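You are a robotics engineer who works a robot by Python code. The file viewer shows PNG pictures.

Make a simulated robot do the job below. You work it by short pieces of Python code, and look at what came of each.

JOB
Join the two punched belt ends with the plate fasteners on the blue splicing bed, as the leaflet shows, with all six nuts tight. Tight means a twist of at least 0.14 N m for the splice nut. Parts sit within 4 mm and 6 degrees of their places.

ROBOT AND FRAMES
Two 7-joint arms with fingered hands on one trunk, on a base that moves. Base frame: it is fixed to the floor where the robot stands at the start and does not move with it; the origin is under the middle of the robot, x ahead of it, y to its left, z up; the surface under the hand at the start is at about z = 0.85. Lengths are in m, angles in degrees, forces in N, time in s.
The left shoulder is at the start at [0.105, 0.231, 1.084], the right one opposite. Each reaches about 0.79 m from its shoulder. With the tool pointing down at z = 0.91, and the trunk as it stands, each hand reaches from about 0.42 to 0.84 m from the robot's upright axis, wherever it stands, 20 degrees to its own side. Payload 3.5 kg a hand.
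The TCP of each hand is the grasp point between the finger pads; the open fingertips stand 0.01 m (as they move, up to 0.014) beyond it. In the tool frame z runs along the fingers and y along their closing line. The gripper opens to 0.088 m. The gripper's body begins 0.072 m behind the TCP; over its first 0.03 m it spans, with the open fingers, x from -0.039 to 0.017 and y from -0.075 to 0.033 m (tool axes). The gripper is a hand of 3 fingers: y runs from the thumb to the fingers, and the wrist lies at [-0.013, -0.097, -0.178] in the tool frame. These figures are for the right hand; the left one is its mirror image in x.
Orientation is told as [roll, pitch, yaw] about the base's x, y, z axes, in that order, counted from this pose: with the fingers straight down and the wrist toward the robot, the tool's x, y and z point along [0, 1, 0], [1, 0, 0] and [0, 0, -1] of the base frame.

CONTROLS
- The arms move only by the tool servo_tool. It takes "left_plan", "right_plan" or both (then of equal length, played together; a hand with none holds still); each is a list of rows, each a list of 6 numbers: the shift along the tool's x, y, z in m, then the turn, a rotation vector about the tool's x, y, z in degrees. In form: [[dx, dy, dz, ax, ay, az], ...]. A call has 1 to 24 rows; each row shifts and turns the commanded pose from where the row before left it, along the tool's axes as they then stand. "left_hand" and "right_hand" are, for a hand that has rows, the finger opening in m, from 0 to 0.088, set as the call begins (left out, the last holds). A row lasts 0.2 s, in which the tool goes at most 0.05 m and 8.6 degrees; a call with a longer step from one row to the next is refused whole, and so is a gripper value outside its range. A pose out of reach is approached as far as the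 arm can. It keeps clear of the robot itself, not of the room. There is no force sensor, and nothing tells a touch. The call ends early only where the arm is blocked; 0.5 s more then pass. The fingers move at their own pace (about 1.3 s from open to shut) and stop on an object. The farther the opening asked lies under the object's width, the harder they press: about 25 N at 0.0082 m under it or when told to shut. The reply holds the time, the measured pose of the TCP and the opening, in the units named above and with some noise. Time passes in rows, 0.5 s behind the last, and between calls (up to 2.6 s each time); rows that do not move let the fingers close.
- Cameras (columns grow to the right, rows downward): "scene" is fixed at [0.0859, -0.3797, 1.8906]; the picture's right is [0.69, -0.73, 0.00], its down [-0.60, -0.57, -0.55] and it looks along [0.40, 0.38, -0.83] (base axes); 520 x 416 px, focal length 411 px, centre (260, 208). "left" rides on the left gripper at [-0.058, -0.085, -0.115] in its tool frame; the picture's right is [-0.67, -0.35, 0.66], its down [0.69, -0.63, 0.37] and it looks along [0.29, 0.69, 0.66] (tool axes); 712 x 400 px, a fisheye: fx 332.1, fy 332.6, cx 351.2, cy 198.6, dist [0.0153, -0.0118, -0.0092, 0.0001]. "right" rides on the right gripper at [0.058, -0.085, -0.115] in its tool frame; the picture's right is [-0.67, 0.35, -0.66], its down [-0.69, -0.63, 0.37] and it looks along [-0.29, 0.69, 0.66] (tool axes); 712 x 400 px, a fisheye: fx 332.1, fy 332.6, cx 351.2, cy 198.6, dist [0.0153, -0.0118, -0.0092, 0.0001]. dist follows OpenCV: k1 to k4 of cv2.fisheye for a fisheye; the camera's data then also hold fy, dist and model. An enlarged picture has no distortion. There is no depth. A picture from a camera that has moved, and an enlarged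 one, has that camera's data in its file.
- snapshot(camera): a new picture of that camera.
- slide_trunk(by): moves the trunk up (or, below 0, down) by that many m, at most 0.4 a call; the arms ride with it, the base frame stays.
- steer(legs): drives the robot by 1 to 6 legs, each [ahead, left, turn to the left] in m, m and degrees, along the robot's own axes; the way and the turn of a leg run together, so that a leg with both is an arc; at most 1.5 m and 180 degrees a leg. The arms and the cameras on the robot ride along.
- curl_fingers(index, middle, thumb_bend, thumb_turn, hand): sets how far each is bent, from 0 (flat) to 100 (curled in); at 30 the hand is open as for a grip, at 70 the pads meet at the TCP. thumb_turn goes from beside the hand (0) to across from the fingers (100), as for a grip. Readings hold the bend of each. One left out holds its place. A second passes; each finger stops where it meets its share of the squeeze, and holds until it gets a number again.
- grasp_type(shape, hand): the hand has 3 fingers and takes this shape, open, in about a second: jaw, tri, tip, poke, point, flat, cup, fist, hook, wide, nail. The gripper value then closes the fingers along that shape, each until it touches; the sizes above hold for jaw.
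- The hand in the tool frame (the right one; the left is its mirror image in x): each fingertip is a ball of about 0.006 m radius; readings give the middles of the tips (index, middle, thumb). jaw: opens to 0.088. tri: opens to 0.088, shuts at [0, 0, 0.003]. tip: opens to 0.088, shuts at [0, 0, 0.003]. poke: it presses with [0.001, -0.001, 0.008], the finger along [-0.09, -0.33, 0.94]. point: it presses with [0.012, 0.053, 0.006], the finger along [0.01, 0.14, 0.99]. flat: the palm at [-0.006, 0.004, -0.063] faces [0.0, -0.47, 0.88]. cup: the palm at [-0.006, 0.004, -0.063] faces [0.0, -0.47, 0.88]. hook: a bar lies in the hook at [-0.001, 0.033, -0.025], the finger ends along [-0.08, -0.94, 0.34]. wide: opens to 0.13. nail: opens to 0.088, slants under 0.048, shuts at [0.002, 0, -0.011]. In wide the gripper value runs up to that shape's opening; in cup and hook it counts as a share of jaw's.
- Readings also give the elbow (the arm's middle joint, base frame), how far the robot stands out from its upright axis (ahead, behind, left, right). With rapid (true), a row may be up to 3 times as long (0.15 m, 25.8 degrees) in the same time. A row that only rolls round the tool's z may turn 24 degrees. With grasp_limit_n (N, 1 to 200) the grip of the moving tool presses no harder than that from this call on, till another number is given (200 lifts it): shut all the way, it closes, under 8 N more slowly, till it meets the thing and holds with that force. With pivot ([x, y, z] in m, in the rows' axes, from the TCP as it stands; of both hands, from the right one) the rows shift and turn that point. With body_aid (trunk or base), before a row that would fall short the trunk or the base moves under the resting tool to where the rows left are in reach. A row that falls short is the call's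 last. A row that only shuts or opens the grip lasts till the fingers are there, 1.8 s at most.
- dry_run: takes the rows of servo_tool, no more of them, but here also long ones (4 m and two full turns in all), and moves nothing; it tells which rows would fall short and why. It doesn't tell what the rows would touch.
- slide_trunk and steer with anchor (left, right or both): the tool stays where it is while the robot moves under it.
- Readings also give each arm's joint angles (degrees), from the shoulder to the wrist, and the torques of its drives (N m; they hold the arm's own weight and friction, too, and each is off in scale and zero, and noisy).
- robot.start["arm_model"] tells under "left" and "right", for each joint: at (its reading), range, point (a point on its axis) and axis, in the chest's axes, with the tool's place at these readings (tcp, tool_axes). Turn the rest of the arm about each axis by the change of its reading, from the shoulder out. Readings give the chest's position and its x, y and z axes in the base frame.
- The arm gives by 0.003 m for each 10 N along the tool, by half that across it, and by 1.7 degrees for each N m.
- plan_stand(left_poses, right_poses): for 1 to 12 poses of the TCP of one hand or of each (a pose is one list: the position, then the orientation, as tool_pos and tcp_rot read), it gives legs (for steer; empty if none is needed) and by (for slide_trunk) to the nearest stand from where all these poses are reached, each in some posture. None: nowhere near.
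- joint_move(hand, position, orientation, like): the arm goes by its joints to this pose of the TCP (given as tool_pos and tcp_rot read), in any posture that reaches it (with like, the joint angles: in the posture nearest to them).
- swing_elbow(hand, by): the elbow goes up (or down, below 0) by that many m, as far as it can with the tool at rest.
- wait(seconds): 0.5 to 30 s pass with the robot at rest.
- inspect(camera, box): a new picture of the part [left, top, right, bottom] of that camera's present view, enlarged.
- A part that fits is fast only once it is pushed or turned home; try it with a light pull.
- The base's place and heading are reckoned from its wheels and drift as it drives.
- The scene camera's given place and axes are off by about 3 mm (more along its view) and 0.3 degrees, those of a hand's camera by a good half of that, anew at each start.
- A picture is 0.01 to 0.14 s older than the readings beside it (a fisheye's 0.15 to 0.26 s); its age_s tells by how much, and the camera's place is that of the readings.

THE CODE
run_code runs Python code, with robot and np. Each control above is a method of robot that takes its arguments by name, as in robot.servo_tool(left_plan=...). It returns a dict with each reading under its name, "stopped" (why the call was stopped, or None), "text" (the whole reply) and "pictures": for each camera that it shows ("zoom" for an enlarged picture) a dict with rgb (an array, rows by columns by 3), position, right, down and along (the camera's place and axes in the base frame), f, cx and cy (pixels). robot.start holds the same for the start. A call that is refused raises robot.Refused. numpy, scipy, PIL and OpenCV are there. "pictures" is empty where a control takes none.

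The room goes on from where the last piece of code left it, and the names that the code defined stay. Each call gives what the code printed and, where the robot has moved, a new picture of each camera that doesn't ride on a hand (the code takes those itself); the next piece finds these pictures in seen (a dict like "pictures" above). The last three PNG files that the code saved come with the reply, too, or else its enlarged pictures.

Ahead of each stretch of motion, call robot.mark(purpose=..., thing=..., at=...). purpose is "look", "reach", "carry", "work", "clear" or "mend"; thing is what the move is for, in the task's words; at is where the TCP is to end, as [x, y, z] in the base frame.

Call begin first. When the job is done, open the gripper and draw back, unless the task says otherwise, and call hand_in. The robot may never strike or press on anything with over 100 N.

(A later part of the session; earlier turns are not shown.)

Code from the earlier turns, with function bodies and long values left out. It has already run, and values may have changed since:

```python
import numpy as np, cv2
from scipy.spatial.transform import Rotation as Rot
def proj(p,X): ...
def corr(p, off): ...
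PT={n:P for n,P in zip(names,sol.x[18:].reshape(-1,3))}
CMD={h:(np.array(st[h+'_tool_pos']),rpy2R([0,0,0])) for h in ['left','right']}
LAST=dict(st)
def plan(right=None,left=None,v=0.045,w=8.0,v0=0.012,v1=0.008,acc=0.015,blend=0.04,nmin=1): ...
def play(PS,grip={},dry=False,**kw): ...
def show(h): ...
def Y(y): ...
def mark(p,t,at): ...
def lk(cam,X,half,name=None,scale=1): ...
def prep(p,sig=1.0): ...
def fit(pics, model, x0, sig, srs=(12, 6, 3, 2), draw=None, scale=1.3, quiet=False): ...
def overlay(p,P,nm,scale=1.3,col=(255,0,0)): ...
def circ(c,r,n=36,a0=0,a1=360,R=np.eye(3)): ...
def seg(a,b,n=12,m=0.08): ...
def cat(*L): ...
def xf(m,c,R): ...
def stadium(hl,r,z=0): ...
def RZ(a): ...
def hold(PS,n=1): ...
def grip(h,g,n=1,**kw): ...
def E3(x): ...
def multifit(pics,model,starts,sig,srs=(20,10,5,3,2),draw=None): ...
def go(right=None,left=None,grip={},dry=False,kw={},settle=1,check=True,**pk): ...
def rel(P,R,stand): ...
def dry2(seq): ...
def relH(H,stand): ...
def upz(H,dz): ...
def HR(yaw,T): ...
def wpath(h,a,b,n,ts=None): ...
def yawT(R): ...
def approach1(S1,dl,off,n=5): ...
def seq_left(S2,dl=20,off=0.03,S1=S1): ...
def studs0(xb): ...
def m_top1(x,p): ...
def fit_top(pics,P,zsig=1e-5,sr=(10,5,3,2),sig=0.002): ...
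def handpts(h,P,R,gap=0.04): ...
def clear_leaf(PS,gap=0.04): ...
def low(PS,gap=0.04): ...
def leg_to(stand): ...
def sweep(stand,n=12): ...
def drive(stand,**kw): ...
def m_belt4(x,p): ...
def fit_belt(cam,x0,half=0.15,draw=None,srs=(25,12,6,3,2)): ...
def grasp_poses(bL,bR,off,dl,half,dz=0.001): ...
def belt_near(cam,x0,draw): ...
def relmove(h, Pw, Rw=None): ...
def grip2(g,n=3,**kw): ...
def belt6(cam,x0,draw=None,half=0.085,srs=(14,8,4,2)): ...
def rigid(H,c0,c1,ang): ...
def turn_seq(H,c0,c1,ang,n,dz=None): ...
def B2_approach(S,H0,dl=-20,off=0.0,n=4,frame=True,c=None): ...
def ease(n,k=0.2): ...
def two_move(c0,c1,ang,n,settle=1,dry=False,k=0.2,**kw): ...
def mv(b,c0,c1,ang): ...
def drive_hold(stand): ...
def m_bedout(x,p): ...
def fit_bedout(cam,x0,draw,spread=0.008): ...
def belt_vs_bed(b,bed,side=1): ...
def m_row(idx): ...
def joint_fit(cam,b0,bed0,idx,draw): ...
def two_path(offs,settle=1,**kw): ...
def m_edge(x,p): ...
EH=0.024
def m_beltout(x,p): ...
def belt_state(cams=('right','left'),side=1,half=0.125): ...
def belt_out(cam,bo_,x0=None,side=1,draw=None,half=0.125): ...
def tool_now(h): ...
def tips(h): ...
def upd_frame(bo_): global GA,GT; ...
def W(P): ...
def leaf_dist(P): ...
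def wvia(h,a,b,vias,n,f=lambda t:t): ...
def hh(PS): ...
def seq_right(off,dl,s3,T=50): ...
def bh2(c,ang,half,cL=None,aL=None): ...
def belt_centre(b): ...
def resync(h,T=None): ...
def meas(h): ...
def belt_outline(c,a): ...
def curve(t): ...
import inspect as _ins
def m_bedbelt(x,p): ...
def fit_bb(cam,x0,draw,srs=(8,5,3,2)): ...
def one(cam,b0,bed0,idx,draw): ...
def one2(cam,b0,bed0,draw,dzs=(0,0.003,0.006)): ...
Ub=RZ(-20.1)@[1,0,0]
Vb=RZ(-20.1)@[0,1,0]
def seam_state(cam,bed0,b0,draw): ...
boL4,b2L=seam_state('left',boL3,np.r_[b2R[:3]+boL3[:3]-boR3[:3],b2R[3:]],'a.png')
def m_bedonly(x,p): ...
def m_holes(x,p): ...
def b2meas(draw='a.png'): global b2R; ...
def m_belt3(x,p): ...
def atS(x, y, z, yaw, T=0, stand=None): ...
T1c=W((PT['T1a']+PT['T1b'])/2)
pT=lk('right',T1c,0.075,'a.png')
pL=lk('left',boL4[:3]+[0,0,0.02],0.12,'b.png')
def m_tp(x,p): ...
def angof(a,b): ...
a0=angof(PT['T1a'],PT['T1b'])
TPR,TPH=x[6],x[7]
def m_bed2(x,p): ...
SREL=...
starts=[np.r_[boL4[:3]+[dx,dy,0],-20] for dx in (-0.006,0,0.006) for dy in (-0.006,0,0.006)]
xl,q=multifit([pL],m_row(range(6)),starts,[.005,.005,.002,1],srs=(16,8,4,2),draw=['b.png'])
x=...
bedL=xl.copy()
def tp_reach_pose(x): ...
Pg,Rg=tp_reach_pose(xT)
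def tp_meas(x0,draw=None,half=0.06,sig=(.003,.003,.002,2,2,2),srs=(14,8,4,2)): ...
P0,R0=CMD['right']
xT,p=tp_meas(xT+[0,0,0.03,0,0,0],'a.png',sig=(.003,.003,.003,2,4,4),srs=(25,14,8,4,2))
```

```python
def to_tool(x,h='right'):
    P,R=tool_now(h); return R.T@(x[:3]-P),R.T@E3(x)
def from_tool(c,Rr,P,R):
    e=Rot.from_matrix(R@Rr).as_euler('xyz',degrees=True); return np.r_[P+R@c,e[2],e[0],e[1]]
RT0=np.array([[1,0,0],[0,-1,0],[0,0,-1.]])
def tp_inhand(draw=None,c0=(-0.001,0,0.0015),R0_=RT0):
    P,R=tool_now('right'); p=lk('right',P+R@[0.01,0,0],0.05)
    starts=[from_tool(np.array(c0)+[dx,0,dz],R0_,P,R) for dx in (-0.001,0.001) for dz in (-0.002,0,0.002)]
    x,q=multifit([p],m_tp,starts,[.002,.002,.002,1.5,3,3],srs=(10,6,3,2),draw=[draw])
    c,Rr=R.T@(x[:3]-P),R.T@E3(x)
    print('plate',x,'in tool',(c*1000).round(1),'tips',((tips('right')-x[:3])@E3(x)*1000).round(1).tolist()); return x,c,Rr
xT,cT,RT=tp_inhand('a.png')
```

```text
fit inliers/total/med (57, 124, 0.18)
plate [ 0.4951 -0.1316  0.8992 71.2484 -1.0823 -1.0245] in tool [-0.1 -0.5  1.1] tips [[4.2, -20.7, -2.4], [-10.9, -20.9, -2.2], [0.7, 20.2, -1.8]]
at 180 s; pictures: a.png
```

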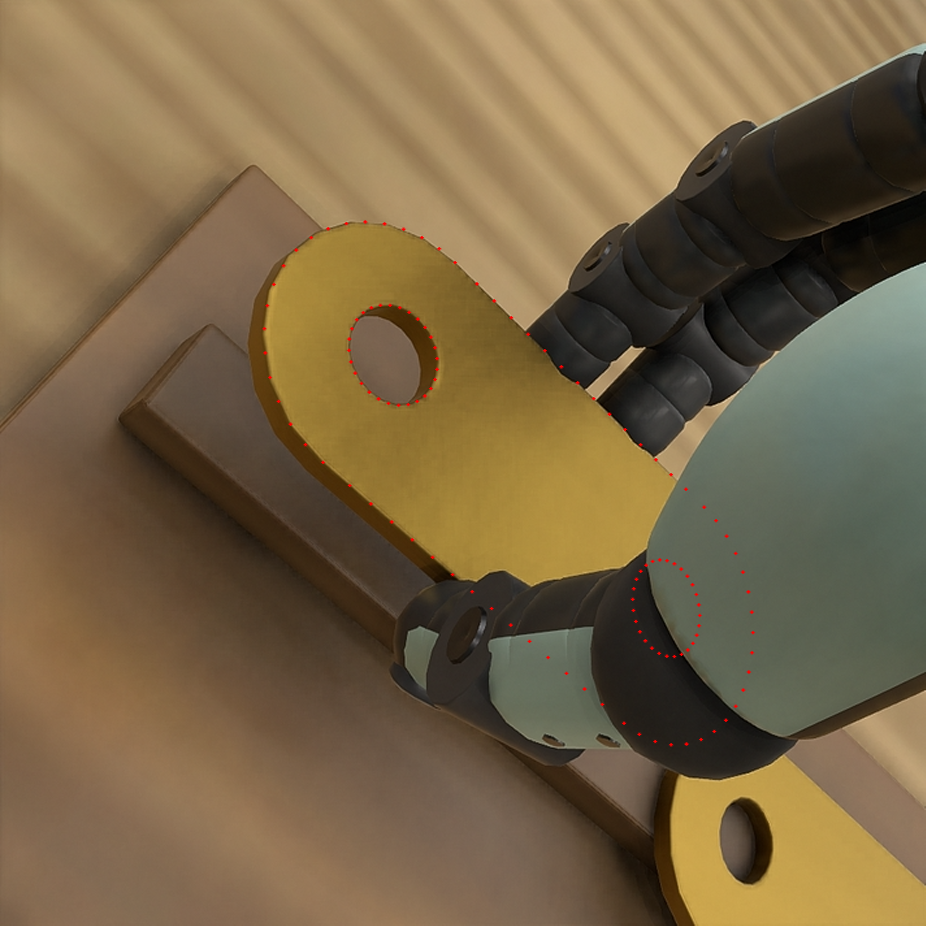

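```python
def stud(i,bed): return np.array(bed[:3])+RZ(bed[3])@SREL[i]
def tp_target(k,bed,ztop,c,Rr):
    a,b=stud(k,bed),stud(k+3,bed); ang=angof(a,b); ctr=(a+b)/2; ctr[2]=ztop
    yaw=ang-angof(Y(0)@Rr@[1,0,0],np.zeros(3)); R=Y(yaw); return ctr-R@c,R
bedR=bedL.copy()
Pt,Rt=tp_target(2,bedR,0.917,cT,RT)
P0,R0=CMD['right']
mark('carry','top plate',Pt)
go(right=[(P0+[0,0,0.055]+Vb*0.02,R0),(Pt+[0,0,0.04]-Vb*0.01,Rt),(Pt,Rt)],v=0.04,v0=0.01,v1=0.004,acc=0.009,blend=0.04,settle=1)
xT,cT,RT=tp_inhand(None,cT,RT)
def tp_vs(k,cam,x0,bed,draw,idx=None,half=0.075,sig=(.002,.002,.002,1.5,2,2)):
    c=(stud(k,bed)+stud(k+3,bed))/2; p=lk(cam,c+(Vb*0.01-Ub*0.02 if cam=='right' else 0),half)
    idx=idx or list(range(6))
    bd,q=multifit([p],m_row(idx),[np.array(bed)+[dx,dy,0,0] for dx in (-0.002,0.002) for dy in (-0.002,0.002)],[.003,.003,.001,0.5],srs=(12,6,3,2))
    x,q=multifit([p],m_tp,[np.array(x0)+[dx,dy,0,0,0,0] for dx in (-0.0015,0.0015) for dy in (-0.0015,0.0015)],sig,srs=(8,4,2))
    overlay(p,np.vstack([m_row(idx)(bd,p)[0],m_tp(x,p)[0]]),draw)
    E=[RZ(-bd[3])@(x[:3]+E3(x)@[s*0.025,0,0]-stud(i,bd)) for s,i in ((1,k),(-1,k+3))]
    print(cam,'bed',bd,'hole-stud left',(E[0]*1000).round(1),'right',(E[1]*1000).round(1)); return bd,x,E
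bedR,x1,E1=tp_vs(2,'right',xT,bedR,'a.png'); _,x2,E2=tp_vs(2,'left',xT,bedL,'b.png')
```

```text
right t 184.1 [0.6147, 0.1758, 0.9136] [-0.4, -0.4, -22.7] gap 0.0291 err [ 2.3  0.3 -3.4] [-0.47 -0.36  0.23]
fit inliers/total/med (44, 124, 0.17)
plate [ 0.6153  0.1766  0.9151 66.7142  0.2286 -0.1472] in tool [ 0.7 -1.2 -0.4] tips [[5.0, -21.9, -3.6], [-9.7, -22.0, -2.7], [-0.5, 19.5, -3.7]]
fit inliers/total/med (48, 144, 0.21)
fit inliers/total/med (57, 124, 0.18)
right bed [  0.5474   0.1996   0.8798 -20.0052] hole-stud left [3.1 1.3 6.6] right [1.6 1.4 6.6]
fit inliers/total/med (42, 144, 0.21)
fit inliers/total/med (70, 124, 0.23)
left bed [  0.5483   0.1989   0.8793 -19.9352] hole-stud left [1.4 2.7 8.3] right [0.5 2.7 7.3]
at 188 s; pictures: scene, a.png, b.png
```

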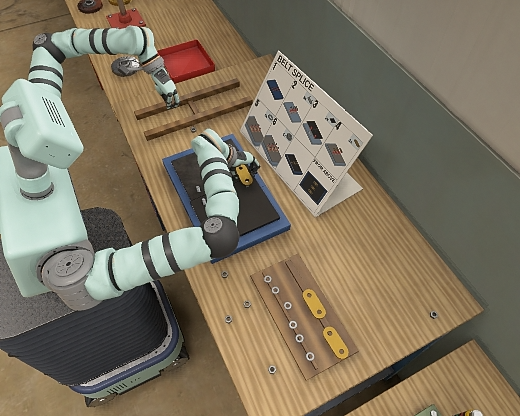

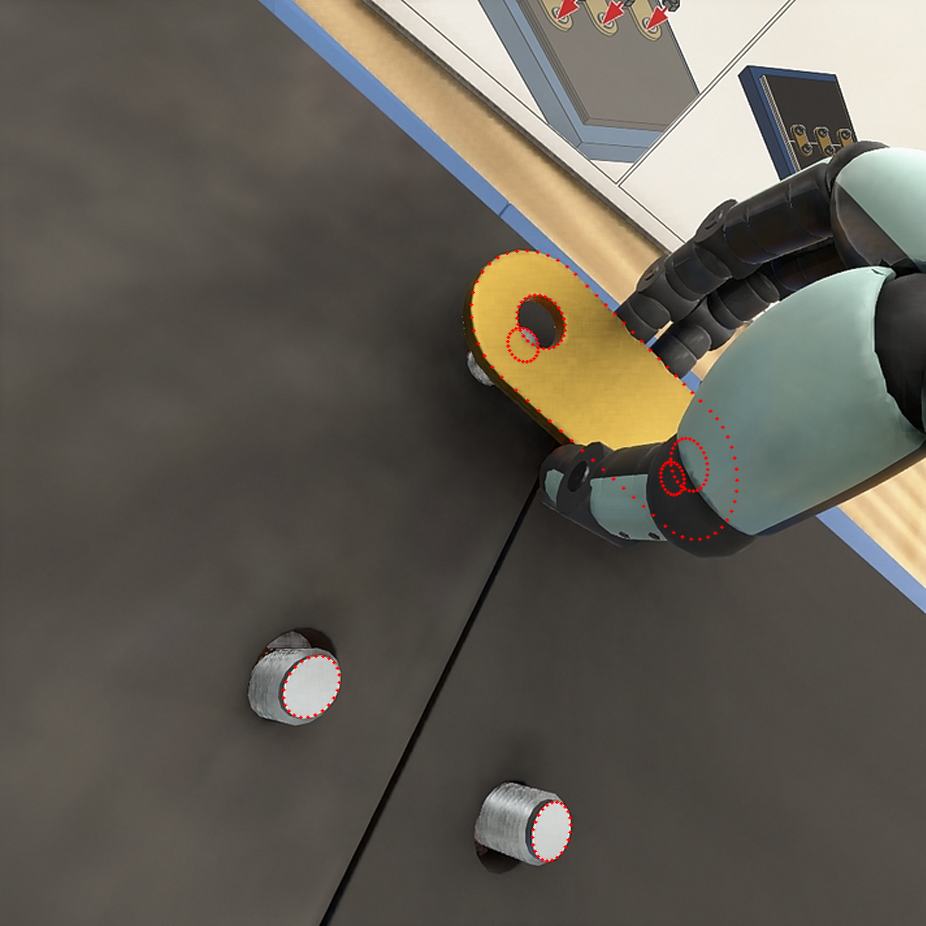

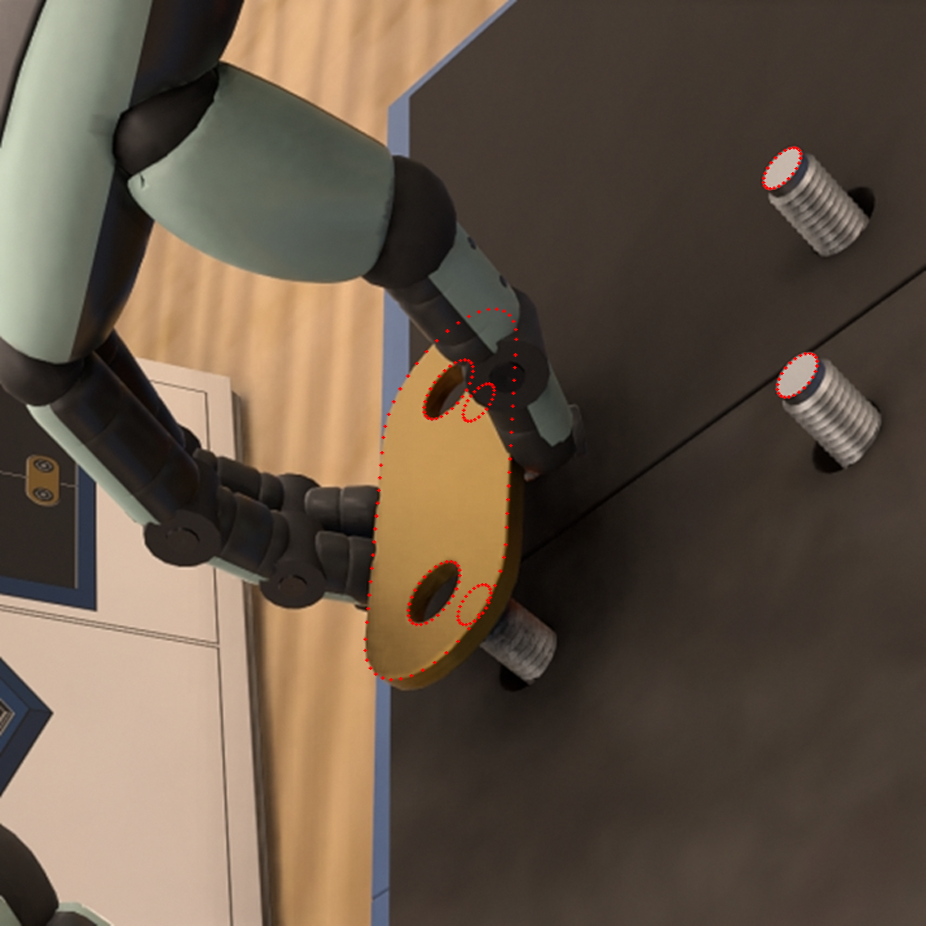

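```python
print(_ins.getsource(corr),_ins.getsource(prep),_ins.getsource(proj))
def bedpic(p,bd):
    q=dict(p); R=RZ(-bd[3]); q['position']=R@(np.array(p['position'])-bd[:3])
    for k in ('right','down','along'): q[k]=R@np.array(p[k])
    return q
BED={'right':bedR.copy(),'left':bedL.copy()}
def tie(cam,c,half,idx=None,draw=None,sp=0.002):
    # picture round c (bed frame), tied to the stud tops; returns picture in the bed frame
    bed=BED[cam]; p=lk(cam,bed[:3]+RZ(bed[3])@np.array(c),half); idx=idx or list(range(6))
    best=None
    for dx in (-sp,0,sp):
        for dy in (-sp,0,sp):
            x,q=fit([p],m_row(idx),np.array(bed)+[dx,dy,0,0],[.003,.003,.0015,0.4],srs=(10,5,3,2),quiet=True)
            if best is None or q[0]>best[1][0]: best=(x,q)
    BED[cam]=best[0]; print(cam,'tied',best[0],best[1]); return bedpic(p,best[0])
def in_bed(x,bd): return np.r_[RZ(-bd[3])@(x[:3]-bd[:3]),x[3]-bd[3],x[4:]]
def tp_stereo(k,xb0,draw=('a.png','b.png')):
    c=(SREL[k]+SREL[k+3])/2
    ps=[tie('right',c+[-0.02,0.01,0],0.075),tie('left',c*[0.5,1,1],0.1)]
    x,q=multifit(ps,m_tp,[np.array(xb0)+[dx,dy,0,0,0,0] for dx in (-0.001,0.001) for dy in (-0.001,0.001)],[.002,.002,.002,1.5,2,2],srs=(8,4,2),draw=draw)
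    E=[x[:3]+E3(x)@[s*0.025,0,0]-SREL[i] for s,i in ((1,k),(-1,k+3))]
    print('plate',x,'hole-stud left',(E[0]*1000).round(1),'right',(E[1]*1000).round(1)); return x,E
xb,E=tp_stereo(2,in_bed(x1,bedR))
```

```text
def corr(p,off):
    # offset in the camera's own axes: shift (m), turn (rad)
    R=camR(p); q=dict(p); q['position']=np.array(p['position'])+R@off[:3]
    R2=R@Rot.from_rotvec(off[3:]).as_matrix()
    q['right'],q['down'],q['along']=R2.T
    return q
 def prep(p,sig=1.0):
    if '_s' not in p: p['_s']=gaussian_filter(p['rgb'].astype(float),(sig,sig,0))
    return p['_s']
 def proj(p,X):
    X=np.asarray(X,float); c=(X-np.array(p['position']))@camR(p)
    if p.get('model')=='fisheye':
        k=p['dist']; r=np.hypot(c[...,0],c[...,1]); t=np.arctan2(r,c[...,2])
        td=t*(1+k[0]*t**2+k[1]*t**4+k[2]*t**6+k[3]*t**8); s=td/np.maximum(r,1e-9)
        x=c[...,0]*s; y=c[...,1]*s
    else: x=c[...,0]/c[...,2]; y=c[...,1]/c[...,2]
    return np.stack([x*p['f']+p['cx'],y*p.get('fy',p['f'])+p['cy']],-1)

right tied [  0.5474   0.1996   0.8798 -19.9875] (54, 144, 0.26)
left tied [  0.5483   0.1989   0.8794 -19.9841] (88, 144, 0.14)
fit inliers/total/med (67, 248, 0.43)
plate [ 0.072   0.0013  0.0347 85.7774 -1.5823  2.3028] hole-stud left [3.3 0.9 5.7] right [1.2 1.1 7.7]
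at 191 s; pictures: a.png, b.png
```

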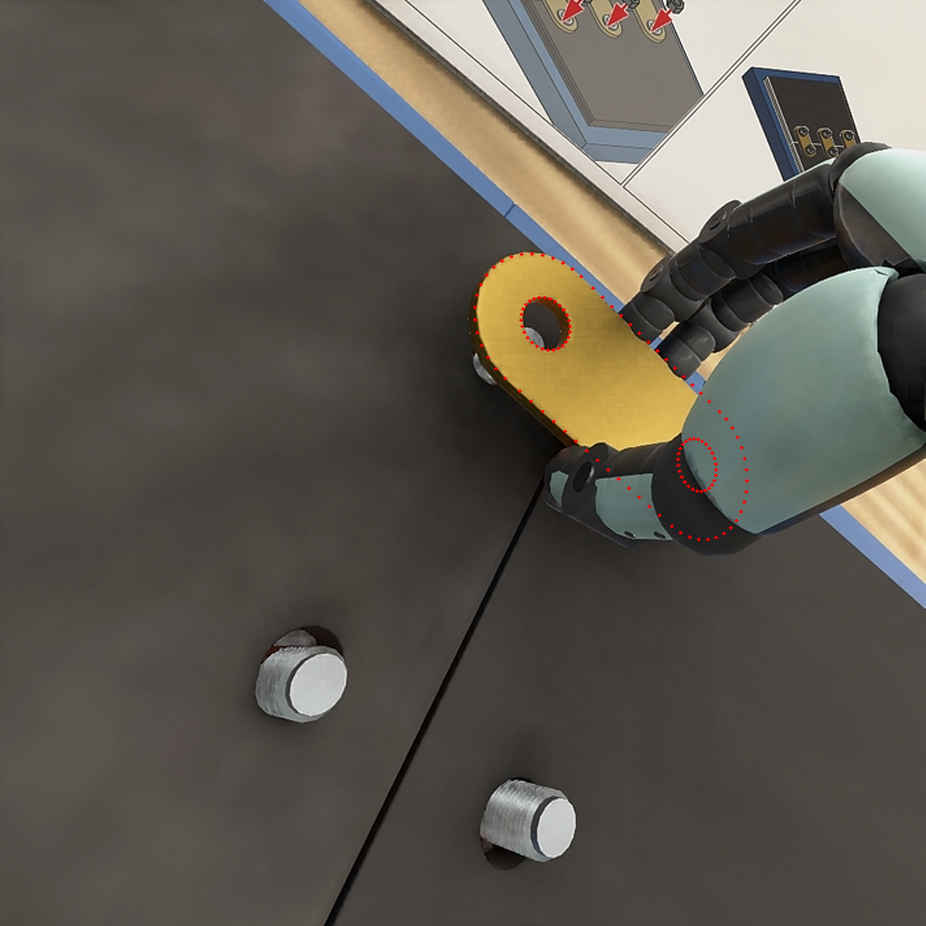

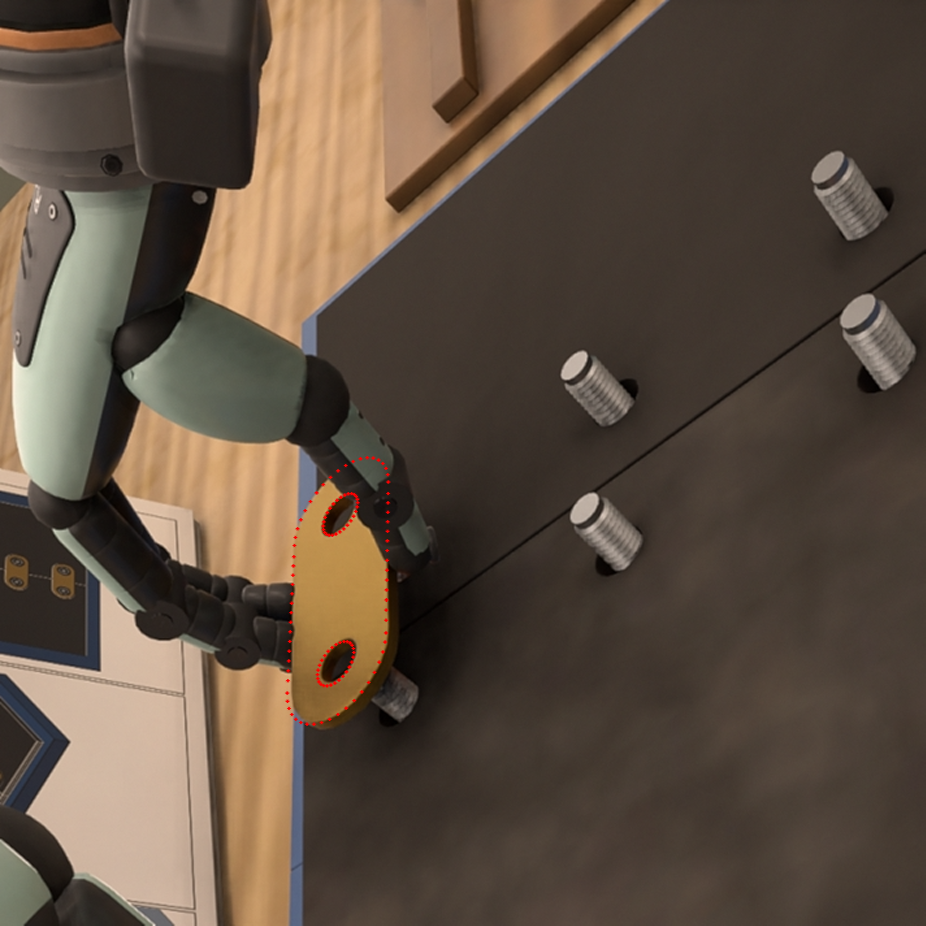

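```python
def lower_vis(m,R,p,th,sign=1):
    # edge points of the top outline m (world), shifted down by th, where the side wall faces the camera
    P,T=m; n=sign*np.cross(T,R[:,2]); return P-R[:,2]*th,T
TPT=0.003
def mk_tp2(x0,pics):
    vis={}
    def geo(x):
        r=x[6] if len(x)>6 else TPR; rh=x[7] if len(x)>7 else TPH; th=x[8] if len(x)>8 else TPT
        o=stadium(0.025,r); top=cat(o,circ([0.025,0,0],rh,28),circ([-0.025,0,0],rh,28))
        return top,(o[0]-[0,0,th],o[1])
    for p in pics:
        top,bot=geo(x0); Pw,Tw=xf(bot,x0[:3],E3(x0)); n=(bot[0]-np.c_[np.clip(bot[0][:,0],-0.025,0.025),0*bot[0][:,1],bot[0][:,2]])@E3(x0).T
        n/=np.linalg.norm(n,axis=1)[:,None]; d=p['position']-Pw; d/=np.linalg.norm(d,axis=1)[:,None]; vis[id(p)]=(n*d).sum(1)>0.25
    def m(x,p):
        top,bot=geo(x); v=vis[id(p)]; return xf(cat(top,(bot[0][v],bot[1][v])),x[:3],E3(x))
    return m
c=(SREL[2]+SREL[5])/2
ps=[tie('right',c+[-0.02,0.01,0],0.075),tie('left',c*[0.7,1,1],0.07)]
x0=np.r_[in_bed(x1,bedR)[:4],0,0]
m=mk_tp2(x0,ps)
res=[]
for dx in (-0.0015,0,0.0015):
  for dy in (-0.001,0.001):
    for dz in (-0.001,0.0005,0.002):
        x,q=fit(ps,m,x0+[dx,dy,dz,0,0,0],[.002,.002,.002,1.5,2,2],srs=(6,3,2),quiet=True); res.append((q[0],x))
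res.sort(key=lambda t:-t[0])
for r_ in res[:5]: print(r_)
x,q=fit(ps,m,np.r_[res[0][1],TPR,TPH,TPT],[.002,.002,.002,1.5,2,2,.0005,.0005,.0005],srs=(3,2,2),draw=['a.png','b.png']); print(x)
print([((x[:3]+E3(x)@[s*0.025,0,0]-SREL[i])*1000).round(1) for s,i in ((1,2),(-1,5))])
```

```text
right tied [  0.5474   0.1995   0.8797 -19.995 ] (54, 144, 0.26)
left tied [  0.5483   0.1983   0.8789 -19.9847] (45, 144, 0.26)
(112, array([ 0.0717,  0.002 ,  0.0349, 86.8651, -0.1456,  2.3865]))
(106, array([ 0.0716,  0.002 ,  0.0349, 86.6191, -0.327 ,  2.3859]))
(105, array([ 0.0716,  0.002 ,  0.0349, 86.6464, -0.1556,  2.5045]))
(104, array([ 0.0712,  0.0022,  0.0354, 87.7506, -0.2863,  1.3971]))
(102, array([ 0.0715,  0.0021,  0.035 , 86.5731, -0.235 ,  2.4314]))
fit inliers/total/med (141, 302, 0.32)
[ 0.0717  0.002   0.0349 86.9763  0.0706  2.2925  0.0168  0.006   0.0035]
[array([2.4, 1.6, 5.9]), array([1.4, 1.7, 7.9])]
at 195 s; pictures: a.png, b.png
```

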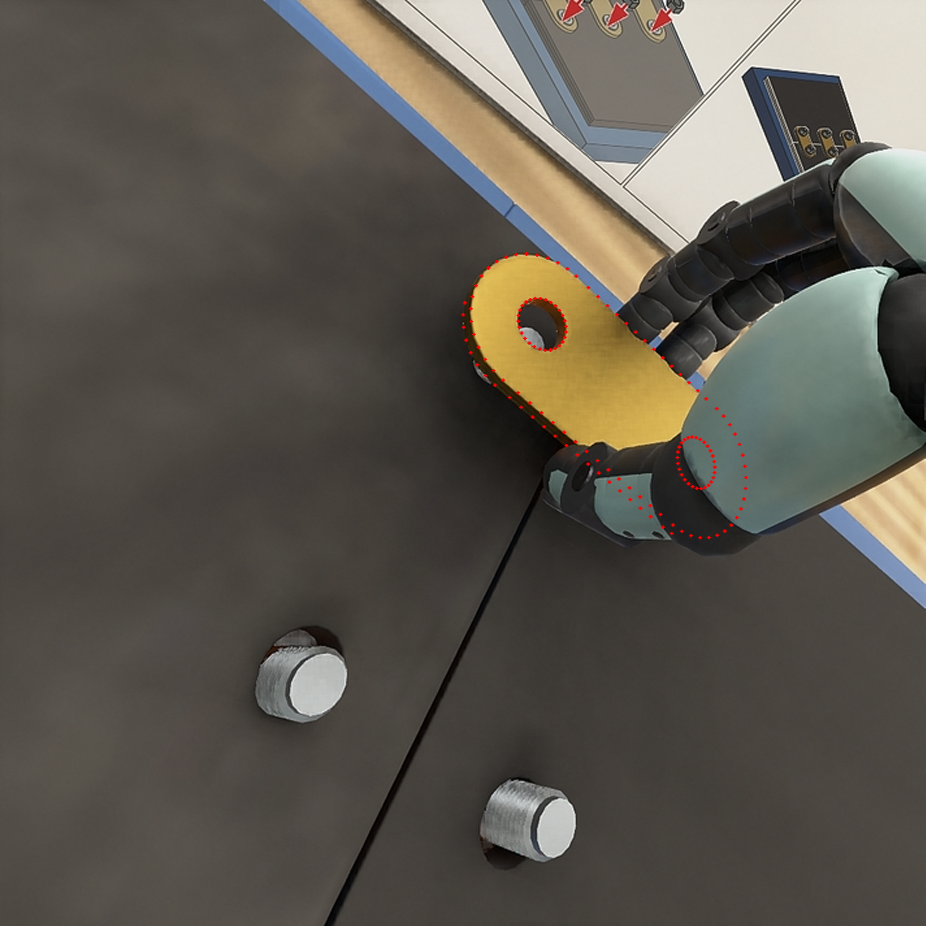

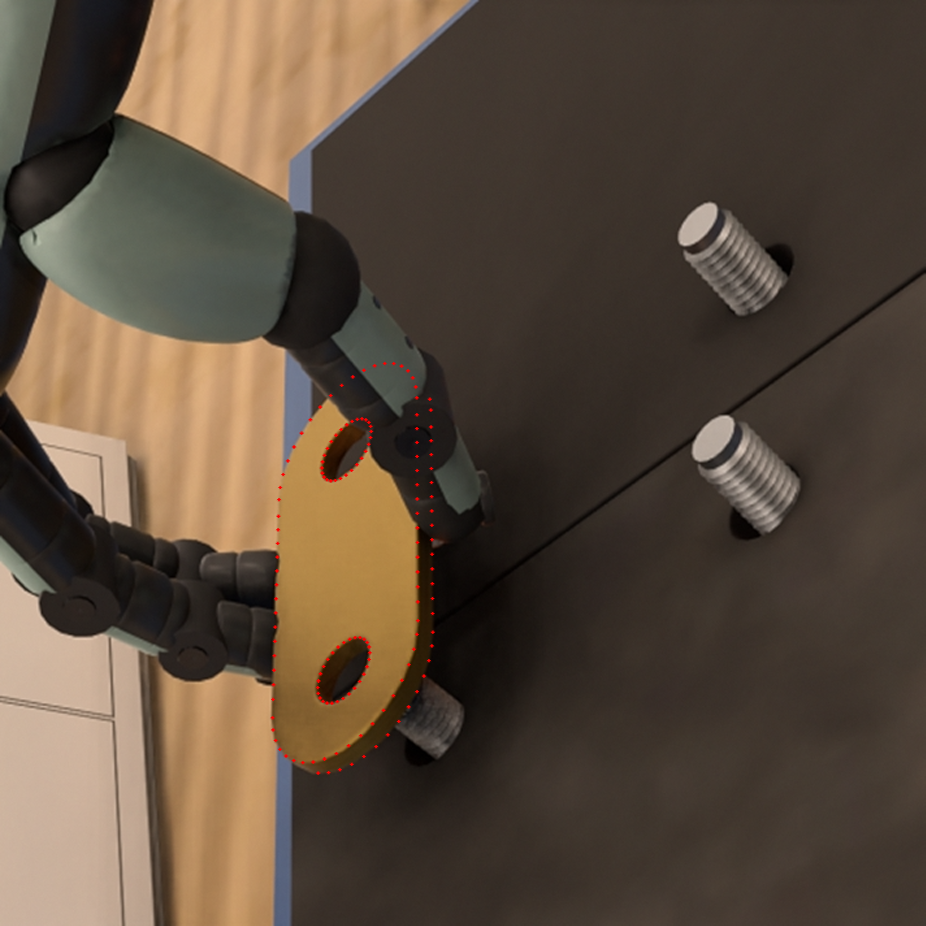

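```python
TPT=0.004
def shift_down(h,duv,ang,zs,settle=0,first=2,c=None):
    P0,R0=CMD[h]; d=RZ(BED[h][3])@[duv[0],duv[1],0]; c=P0 if c is None else c
    seq=[]
    for i,z in enumerate(zs):
        a=min(1,(i+1)/first); seq.append((c+d*a+RZ(ang*a)@(P0-c)-[0,0,z],RZ(ang*a)@R0))
    play(hold({h:seq},settle)); show(h)
mark('carry','top plate',CMD['right'][0]-[0,0,0.0115])
shift_down('right',(-0.0017,-0.0018),0.9,[0,0.001,0.004,0.008,0.0115])
def tp_st(k,x0,draw=('a.png','b.png')):
    c=(SREL[k]+SREL[k+3])/2
    ps=[tie('right',c+[-0.02,0.01,0],0.075),tie('left',c*[0.7,1,1],0.08)]
    m=mk_tp2(x0,ps); res=[]
    for dx,dy,dz in [(0,0,0),(0.0015,0,0),(-0.0015,0,0),(0,0.0015,0),(0,-0.0015,0),(0,0,0.0015),(0,0,-0.0015),(0,0,0.003),(0,0,-0.003)]:
        x,q=fit(ps,m,np.array(x0)+[dx,dy,dz,0,0,0],[.002,.002,.002,1.5,2,2],srs=(8,4,2),quiet=True); res.append((q[0],x))
    x,q=fit(ps,m,max(res,key=lambda t:t[0])[1],[.002,.002,.002,1.5,2,2],srs=(3,2,2),draw=draw)
    E=[x[:3]+E3(x)@[s*0.025,0,0]-SREL[i] for s,i in ((1,k),(-1,k+3))]
    print('plate',x,'hole-stud left',(E[0]*1000).round(1),'right',(E[1]*1000).round(1)); return x,E
xb,E=tp_st(2,np.r_[0.07,0.0003,0.0235,88,0,2])
```

```text
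right t 196.4 [0.6123, 0.1734, 0.9024] [-0.6, -0.4, -22.2] gap 0.0284 err [ 2.6  0.5 -3.1] [-0.55 -0.4  -0.22]
right tied [  0.5475   0.2011   0.879  -20.1584] (65, 144, 0.32)
left tied [  0.5483   0.1991   0.8794 -20.1312] (82, 144, 0.2)
fit inliers/total/med (102, 302, 0.35)
plate [ 0.0708 -0.0009  0.0233 87.3977 -0.1472 -0.4417] hole-stud left [ 1.3 -1.2 -4.5] right [ 0.6 -1.2 -4.9]
at 199 s; pictures: scene, a.png, b.png
```

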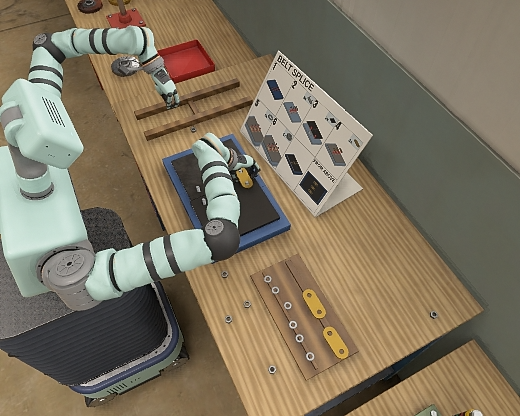

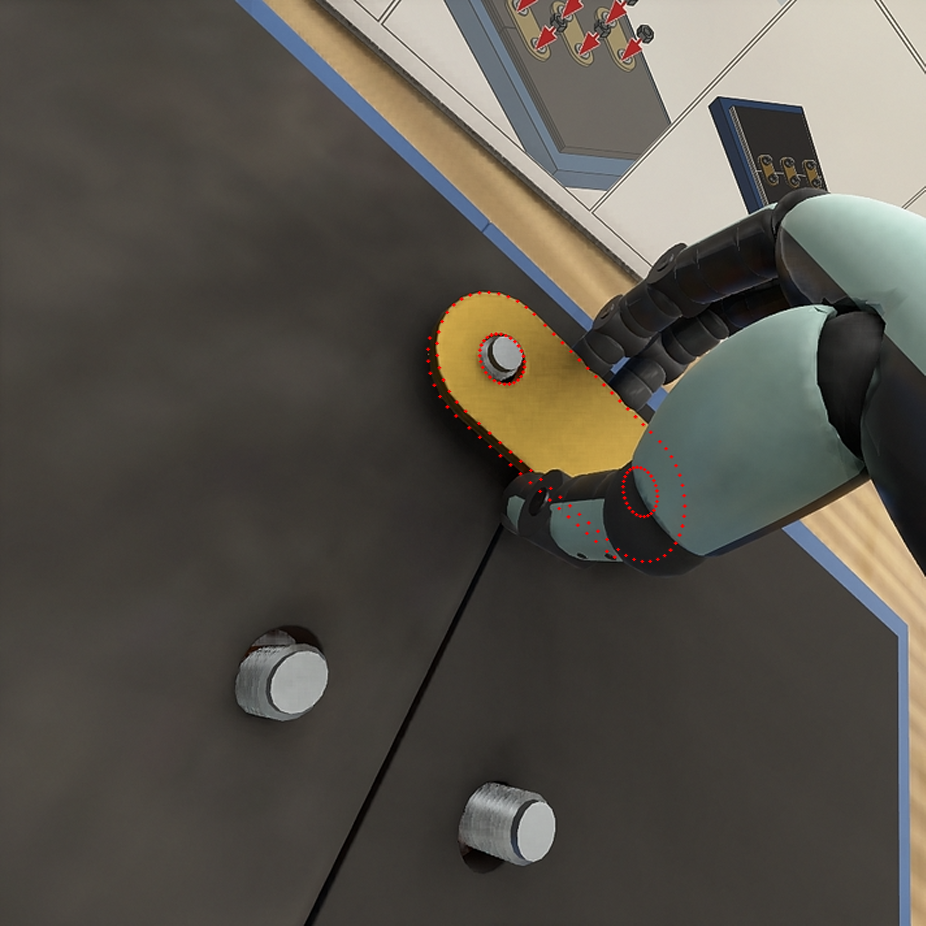

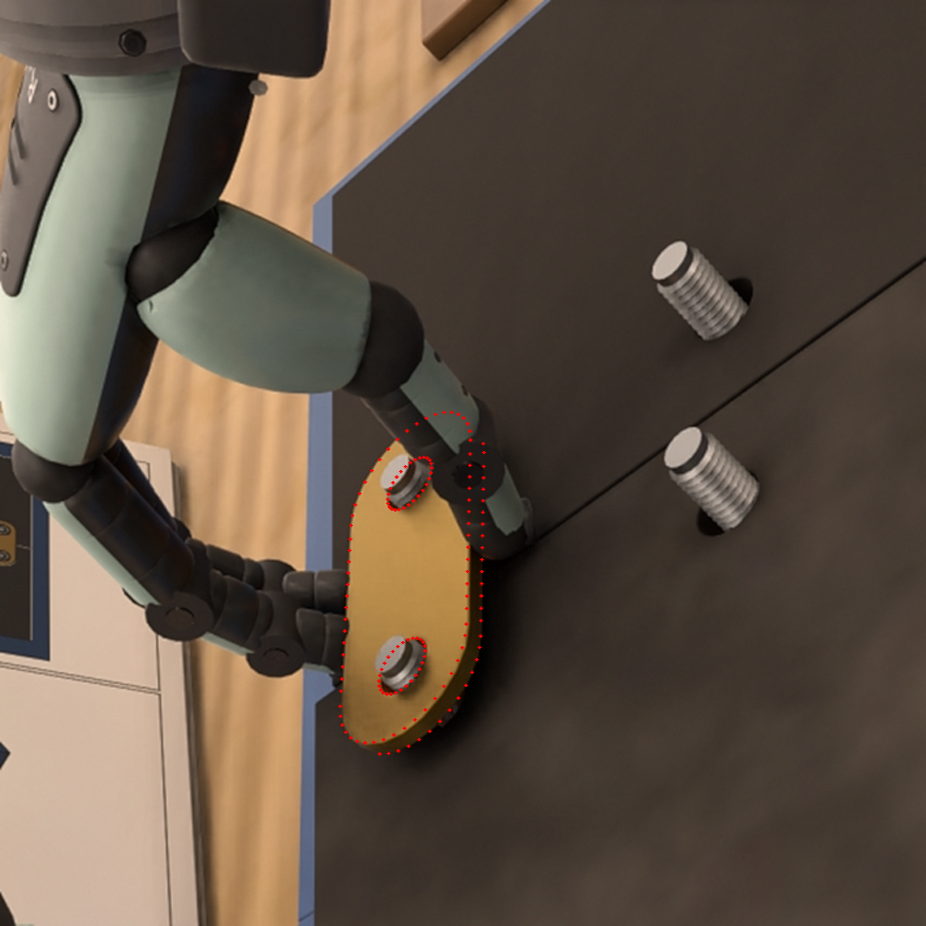

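```python
upd_frame(bedR)
def tp_survey(n):
    a,b=W(PT['T%da'%n]),W(PT['T%db'%n]); return np.r_[(a+b)/2,angof(a,b),0,0]
def soft_resync(h):
    P,R=tool_now(h); y=yawT(R)[0]; CMD[h]=(P,Y(y))
def release_and_go(h,gap,wps,hold_rows=2,**pk):
    PS=plan(**{h:wps},**pk); PS={h:[CMD[h]]*hold_rows+PS[h]}
    t=play(PS,dry=True)['text']; assert 'short' not in t
    play(PS,{h:gap}); show(h)
soft_resync('right')
xT=tp_survey(2); Pg,Rg=tp_reach_pose(xT); Pg=Pg+[0,0,0.001]
P0,R0=CMD['right']
mark('reach','top plate',Pg)
release_and_go('right',0.048,[(P0+[0,0,0.05],R0),(Pg+[0,0,0.075],Rg),(Pg,Rg)],v=0.045,v0=0.012,v1=0.004,acc=0.011,blend=0.035)
xT,p=tp_meas(xT,'a.png',sig=(.003,.003,.001,2,1,1),srs=(14,8,4,2))
pl=lk('left',stud(2,bedL)-Vb*0.025,0.07,'b.png')
```

```text
17 rows: ['every row is in reach']
right t 206.0 [0.4596, -0.2262, 0.8769] [-0.5, -0.5, -20.4] gap 0.0488 err [ 1.  -1.9  3. ] [-0.57 -0.41 -0.01]
fit inliers/total/med (66, 124, 0.18)
plate [ 0.462  -0.2255  0.8709 69.7554 -0.8014  0.4029] tips in plate frame [[4.5, -31.2, 2.3], [-9.8, -31.3, 2.9], [-1.7, 30.1, 3.0]]
at 207 s; pictures: scene, a.png, b.png
```

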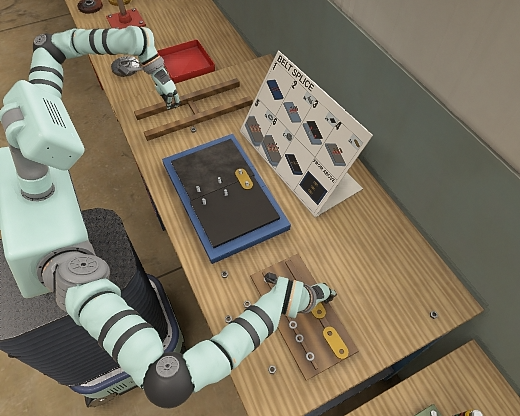

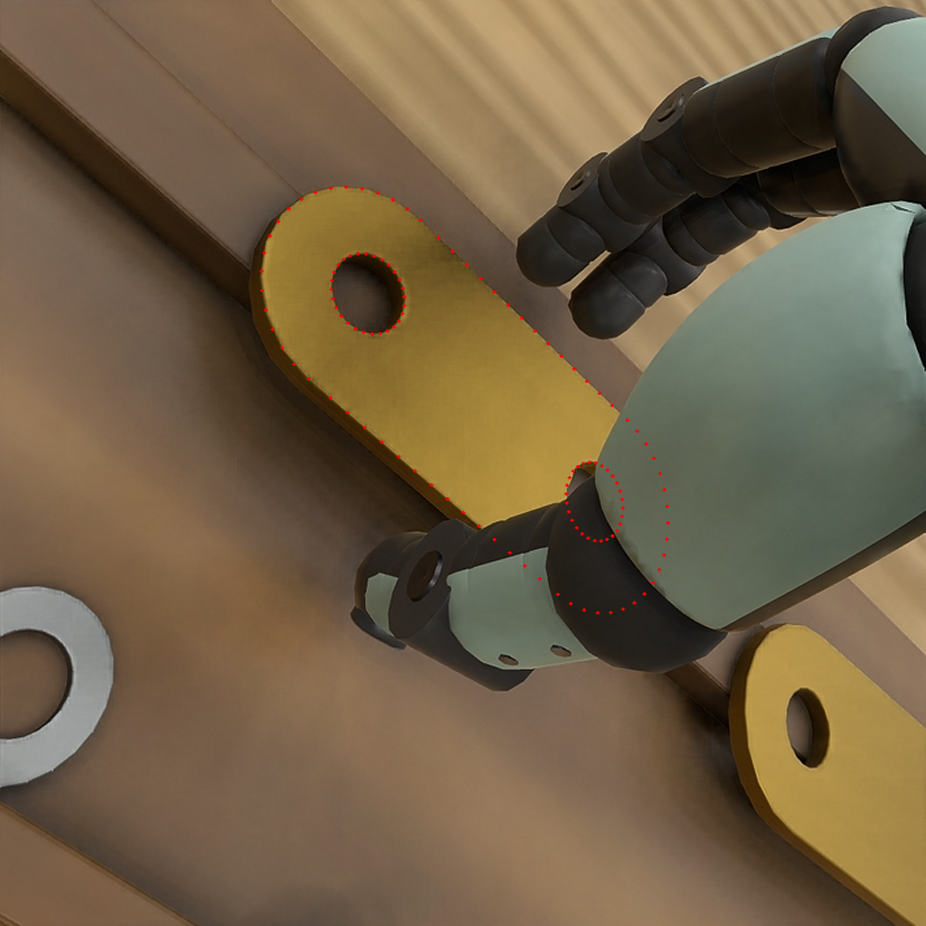

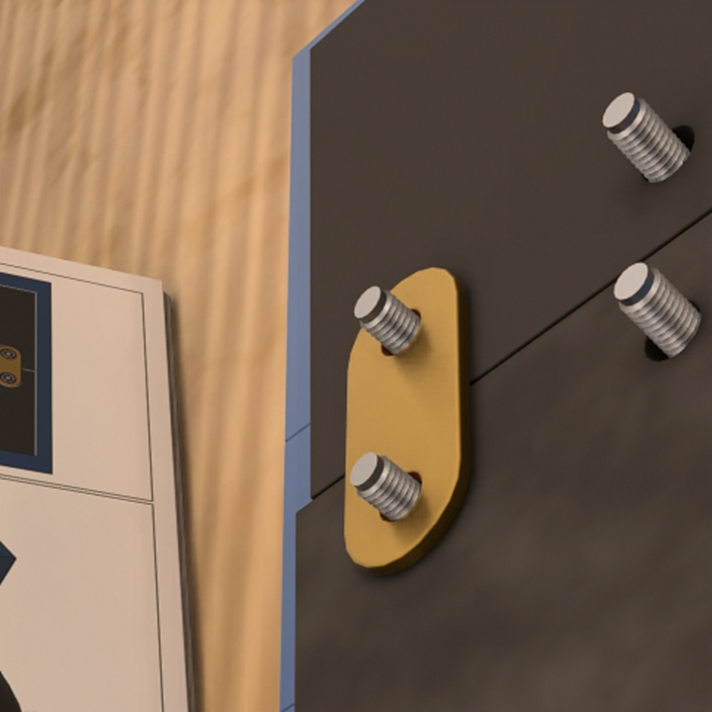

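```python
def tp_grab(x):
    t=(tips('right')-x[:3])@E3(x); m=(t[0]+t[1])/4+t[2]/2
    d=np.array([0.0003,0,-0.002])-m; d=RZ(x[3])@d; print('shift',(d*1000).round(1))
    P0,R0=CMD['right']
    if np.linalg.norm(d)>0.0012: play({'right':[(P0+d*0.6,R0),(P0+d,R0)]})
    grip('right',0.0,n=1,grasp_limit_n=9)
def tp_carry(k,dz=0.004):
    soft_resync('right')
    Pt,Rt=tp_target(k,BED['right'],0.917+dz,cT,RT); Pt=Pt-Ub*0.0015
    P0,R0=CMD['right']
    mark('carry','top plate',Pt)
    go(right=[(P0+[0,0,0.075],R0),(Pt+[0,0,0.035]-Vb*0.01,Rt),(Pt,Rt)],v=0.04,v0=0.005,v1=0.004,acc=0.008,blend=0.04,settle=0)
tp_grab(xT)
xT,cT,RT=tp_inhand('c.png')
assert LAST['right_finger_gap']>0.025
tp_carry(1)
P,R=tool_now('right'); xb,E=tp_st(1,in_bed(from_tool(cT,RT,P,R),BED['right']))
```

```text
shift [ 0.3  2.5 -4.8]
right t 211.2 [0.4608, -0.2239, 0.8702] [-0.5, -0.5, -20.4] gap 0.0286 err [ 0.5 -2.2  3.2] [-0.54 -0.33  0.06]
[58.0, 57.0, 56.0, 100.0] [[0.0052, 0.0207, 0.0029], [-0.0094, 0.0201, 0.0032], [0.0006, -0.0216, 0.0028]]
fit inliers/total/med (44, 124, 0.2)
plate [ 0.4605 -0.2265  0.8704 70.4587 -1.0075 -0.278 ] in tool [-2.2 -0.6  1.6] tips [[7.1, -21.4, -1.5], [-7.5, -20.6, -1.6], [3.1, 20.9, -1.0]]
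right t 217.8 [0.5459, 0.206, 0.9176] [-0.4, -0.5, -22.4] gap 0.0286 err [-1.9  1.7 -4.3] [-0.48 -0.33  0.41]
right tied [  0.5452   0.2001   0.8799 -20.0166] (79, 144, 0.22)
left tied [  0.5472   0.1989   0.8798 -20.1662] (82, 144, 0.27)
fit inliers/total/med (130, 303, 0.27)
plate [-0.0037  0.0041  0.0384 87.0296  0.4369 -0.6474] hole-stud left [-3.2  3.6 10.7] right [-4.2  3.7 10.1]
at 220 s; pictures: scene, c.png, a.png, b.png
```

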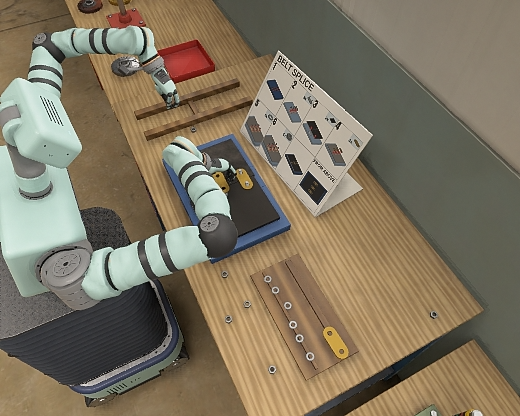

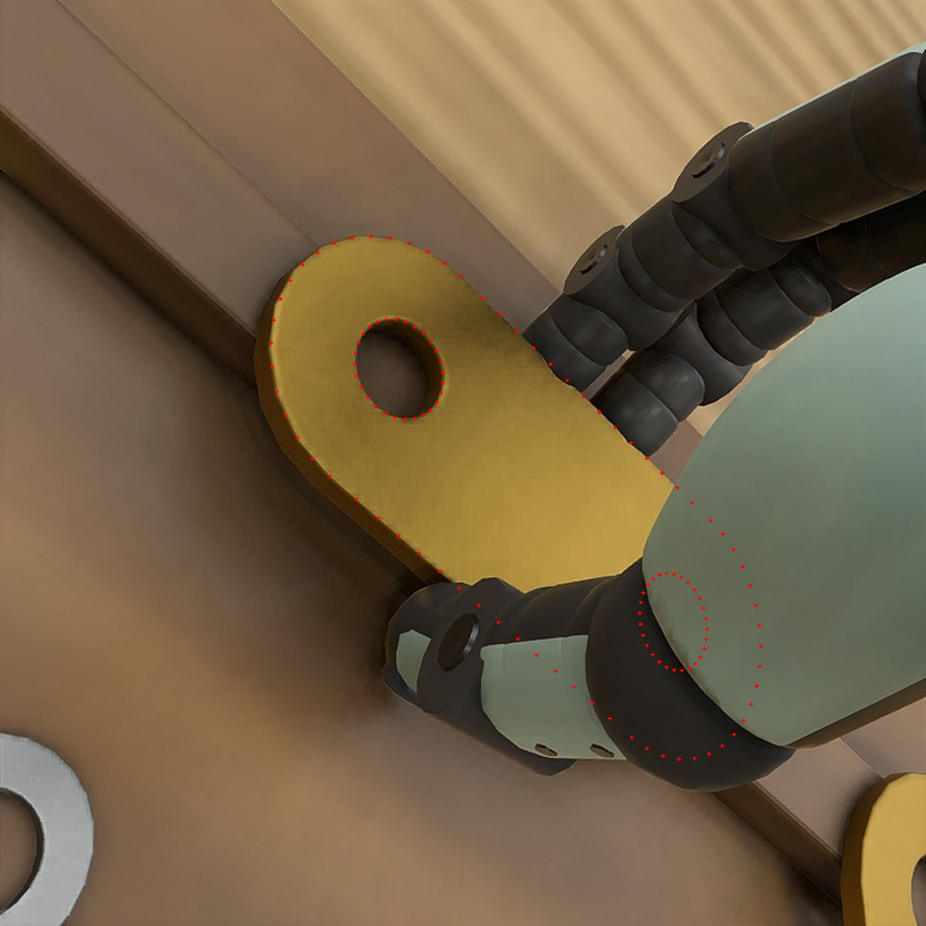

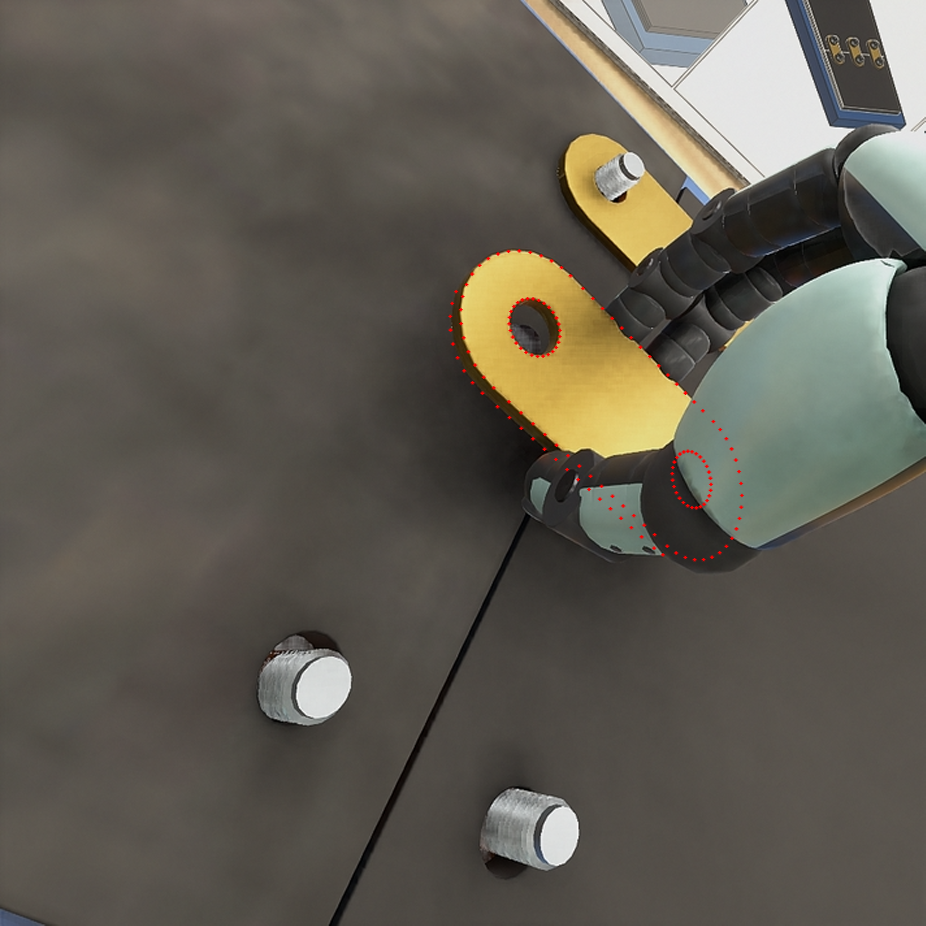

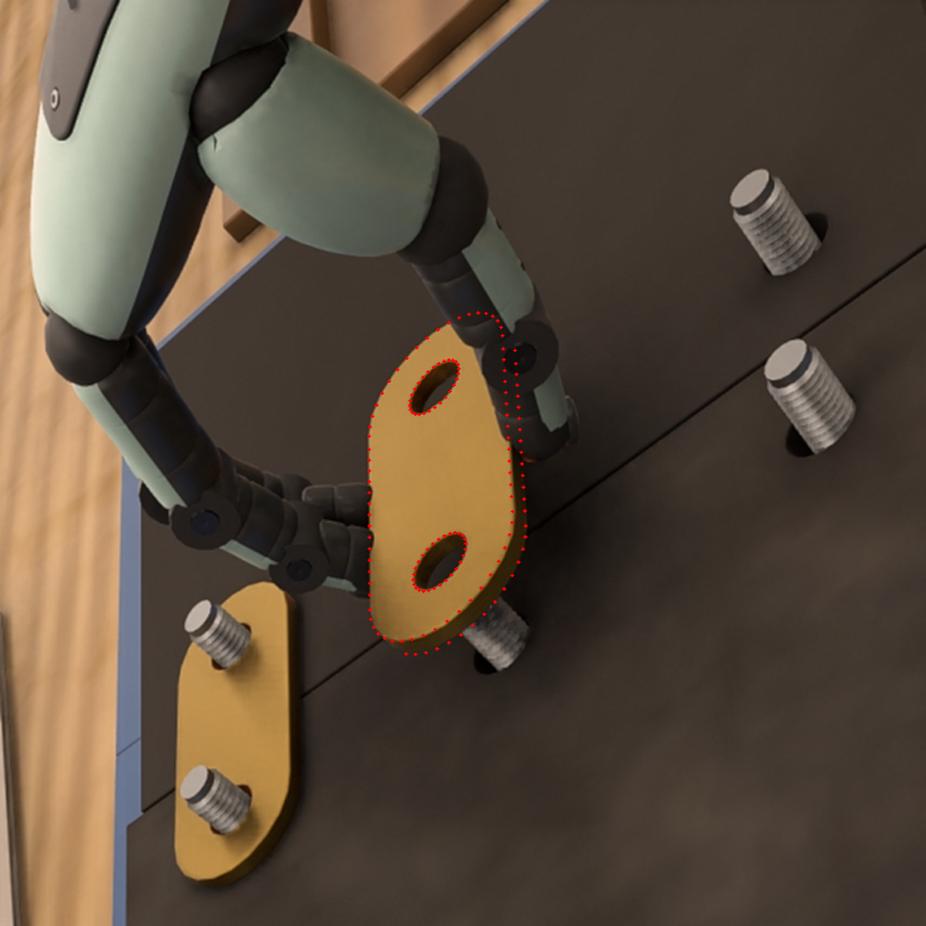

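```python
TPT=0.003
mark('carry','top plate',CMD['right'][0]-[0,0,0.015])
shift_down('right',(0.0037,-0.0036),1.1,[0.0015,0.003,0.006,0.009,0.012,0.015])
xb,E=tp_st(1,np.r_[0.0,0.0004,0.0235,88.2,0,0])
```

```text
right t 221.6 [0.5484, 0.2003, 0.9032] [-0.5, -0.4, -21.5] gap 0.0281 err [-1.3  1.5 -4.8] [-0.59 -0.14  0.07]
right tied [  0.5462   0.2007   0.8793 -20.0819] (88, 144, 0.13)
left tied [  0.5472   0.1986   0.8797 -20.1855] (104, 144, 0.18)
fit inliers/total/med (124, 303, 0.25)
plate [-0.     -0.0006  0.0234 88.2824 -0.0099 -0.0315] hole-stud left [-0.1 -1.  -4.6] right [ 0.  -1.  -4.6]
at 223 s; pictures: scene, a.png, b.png
```

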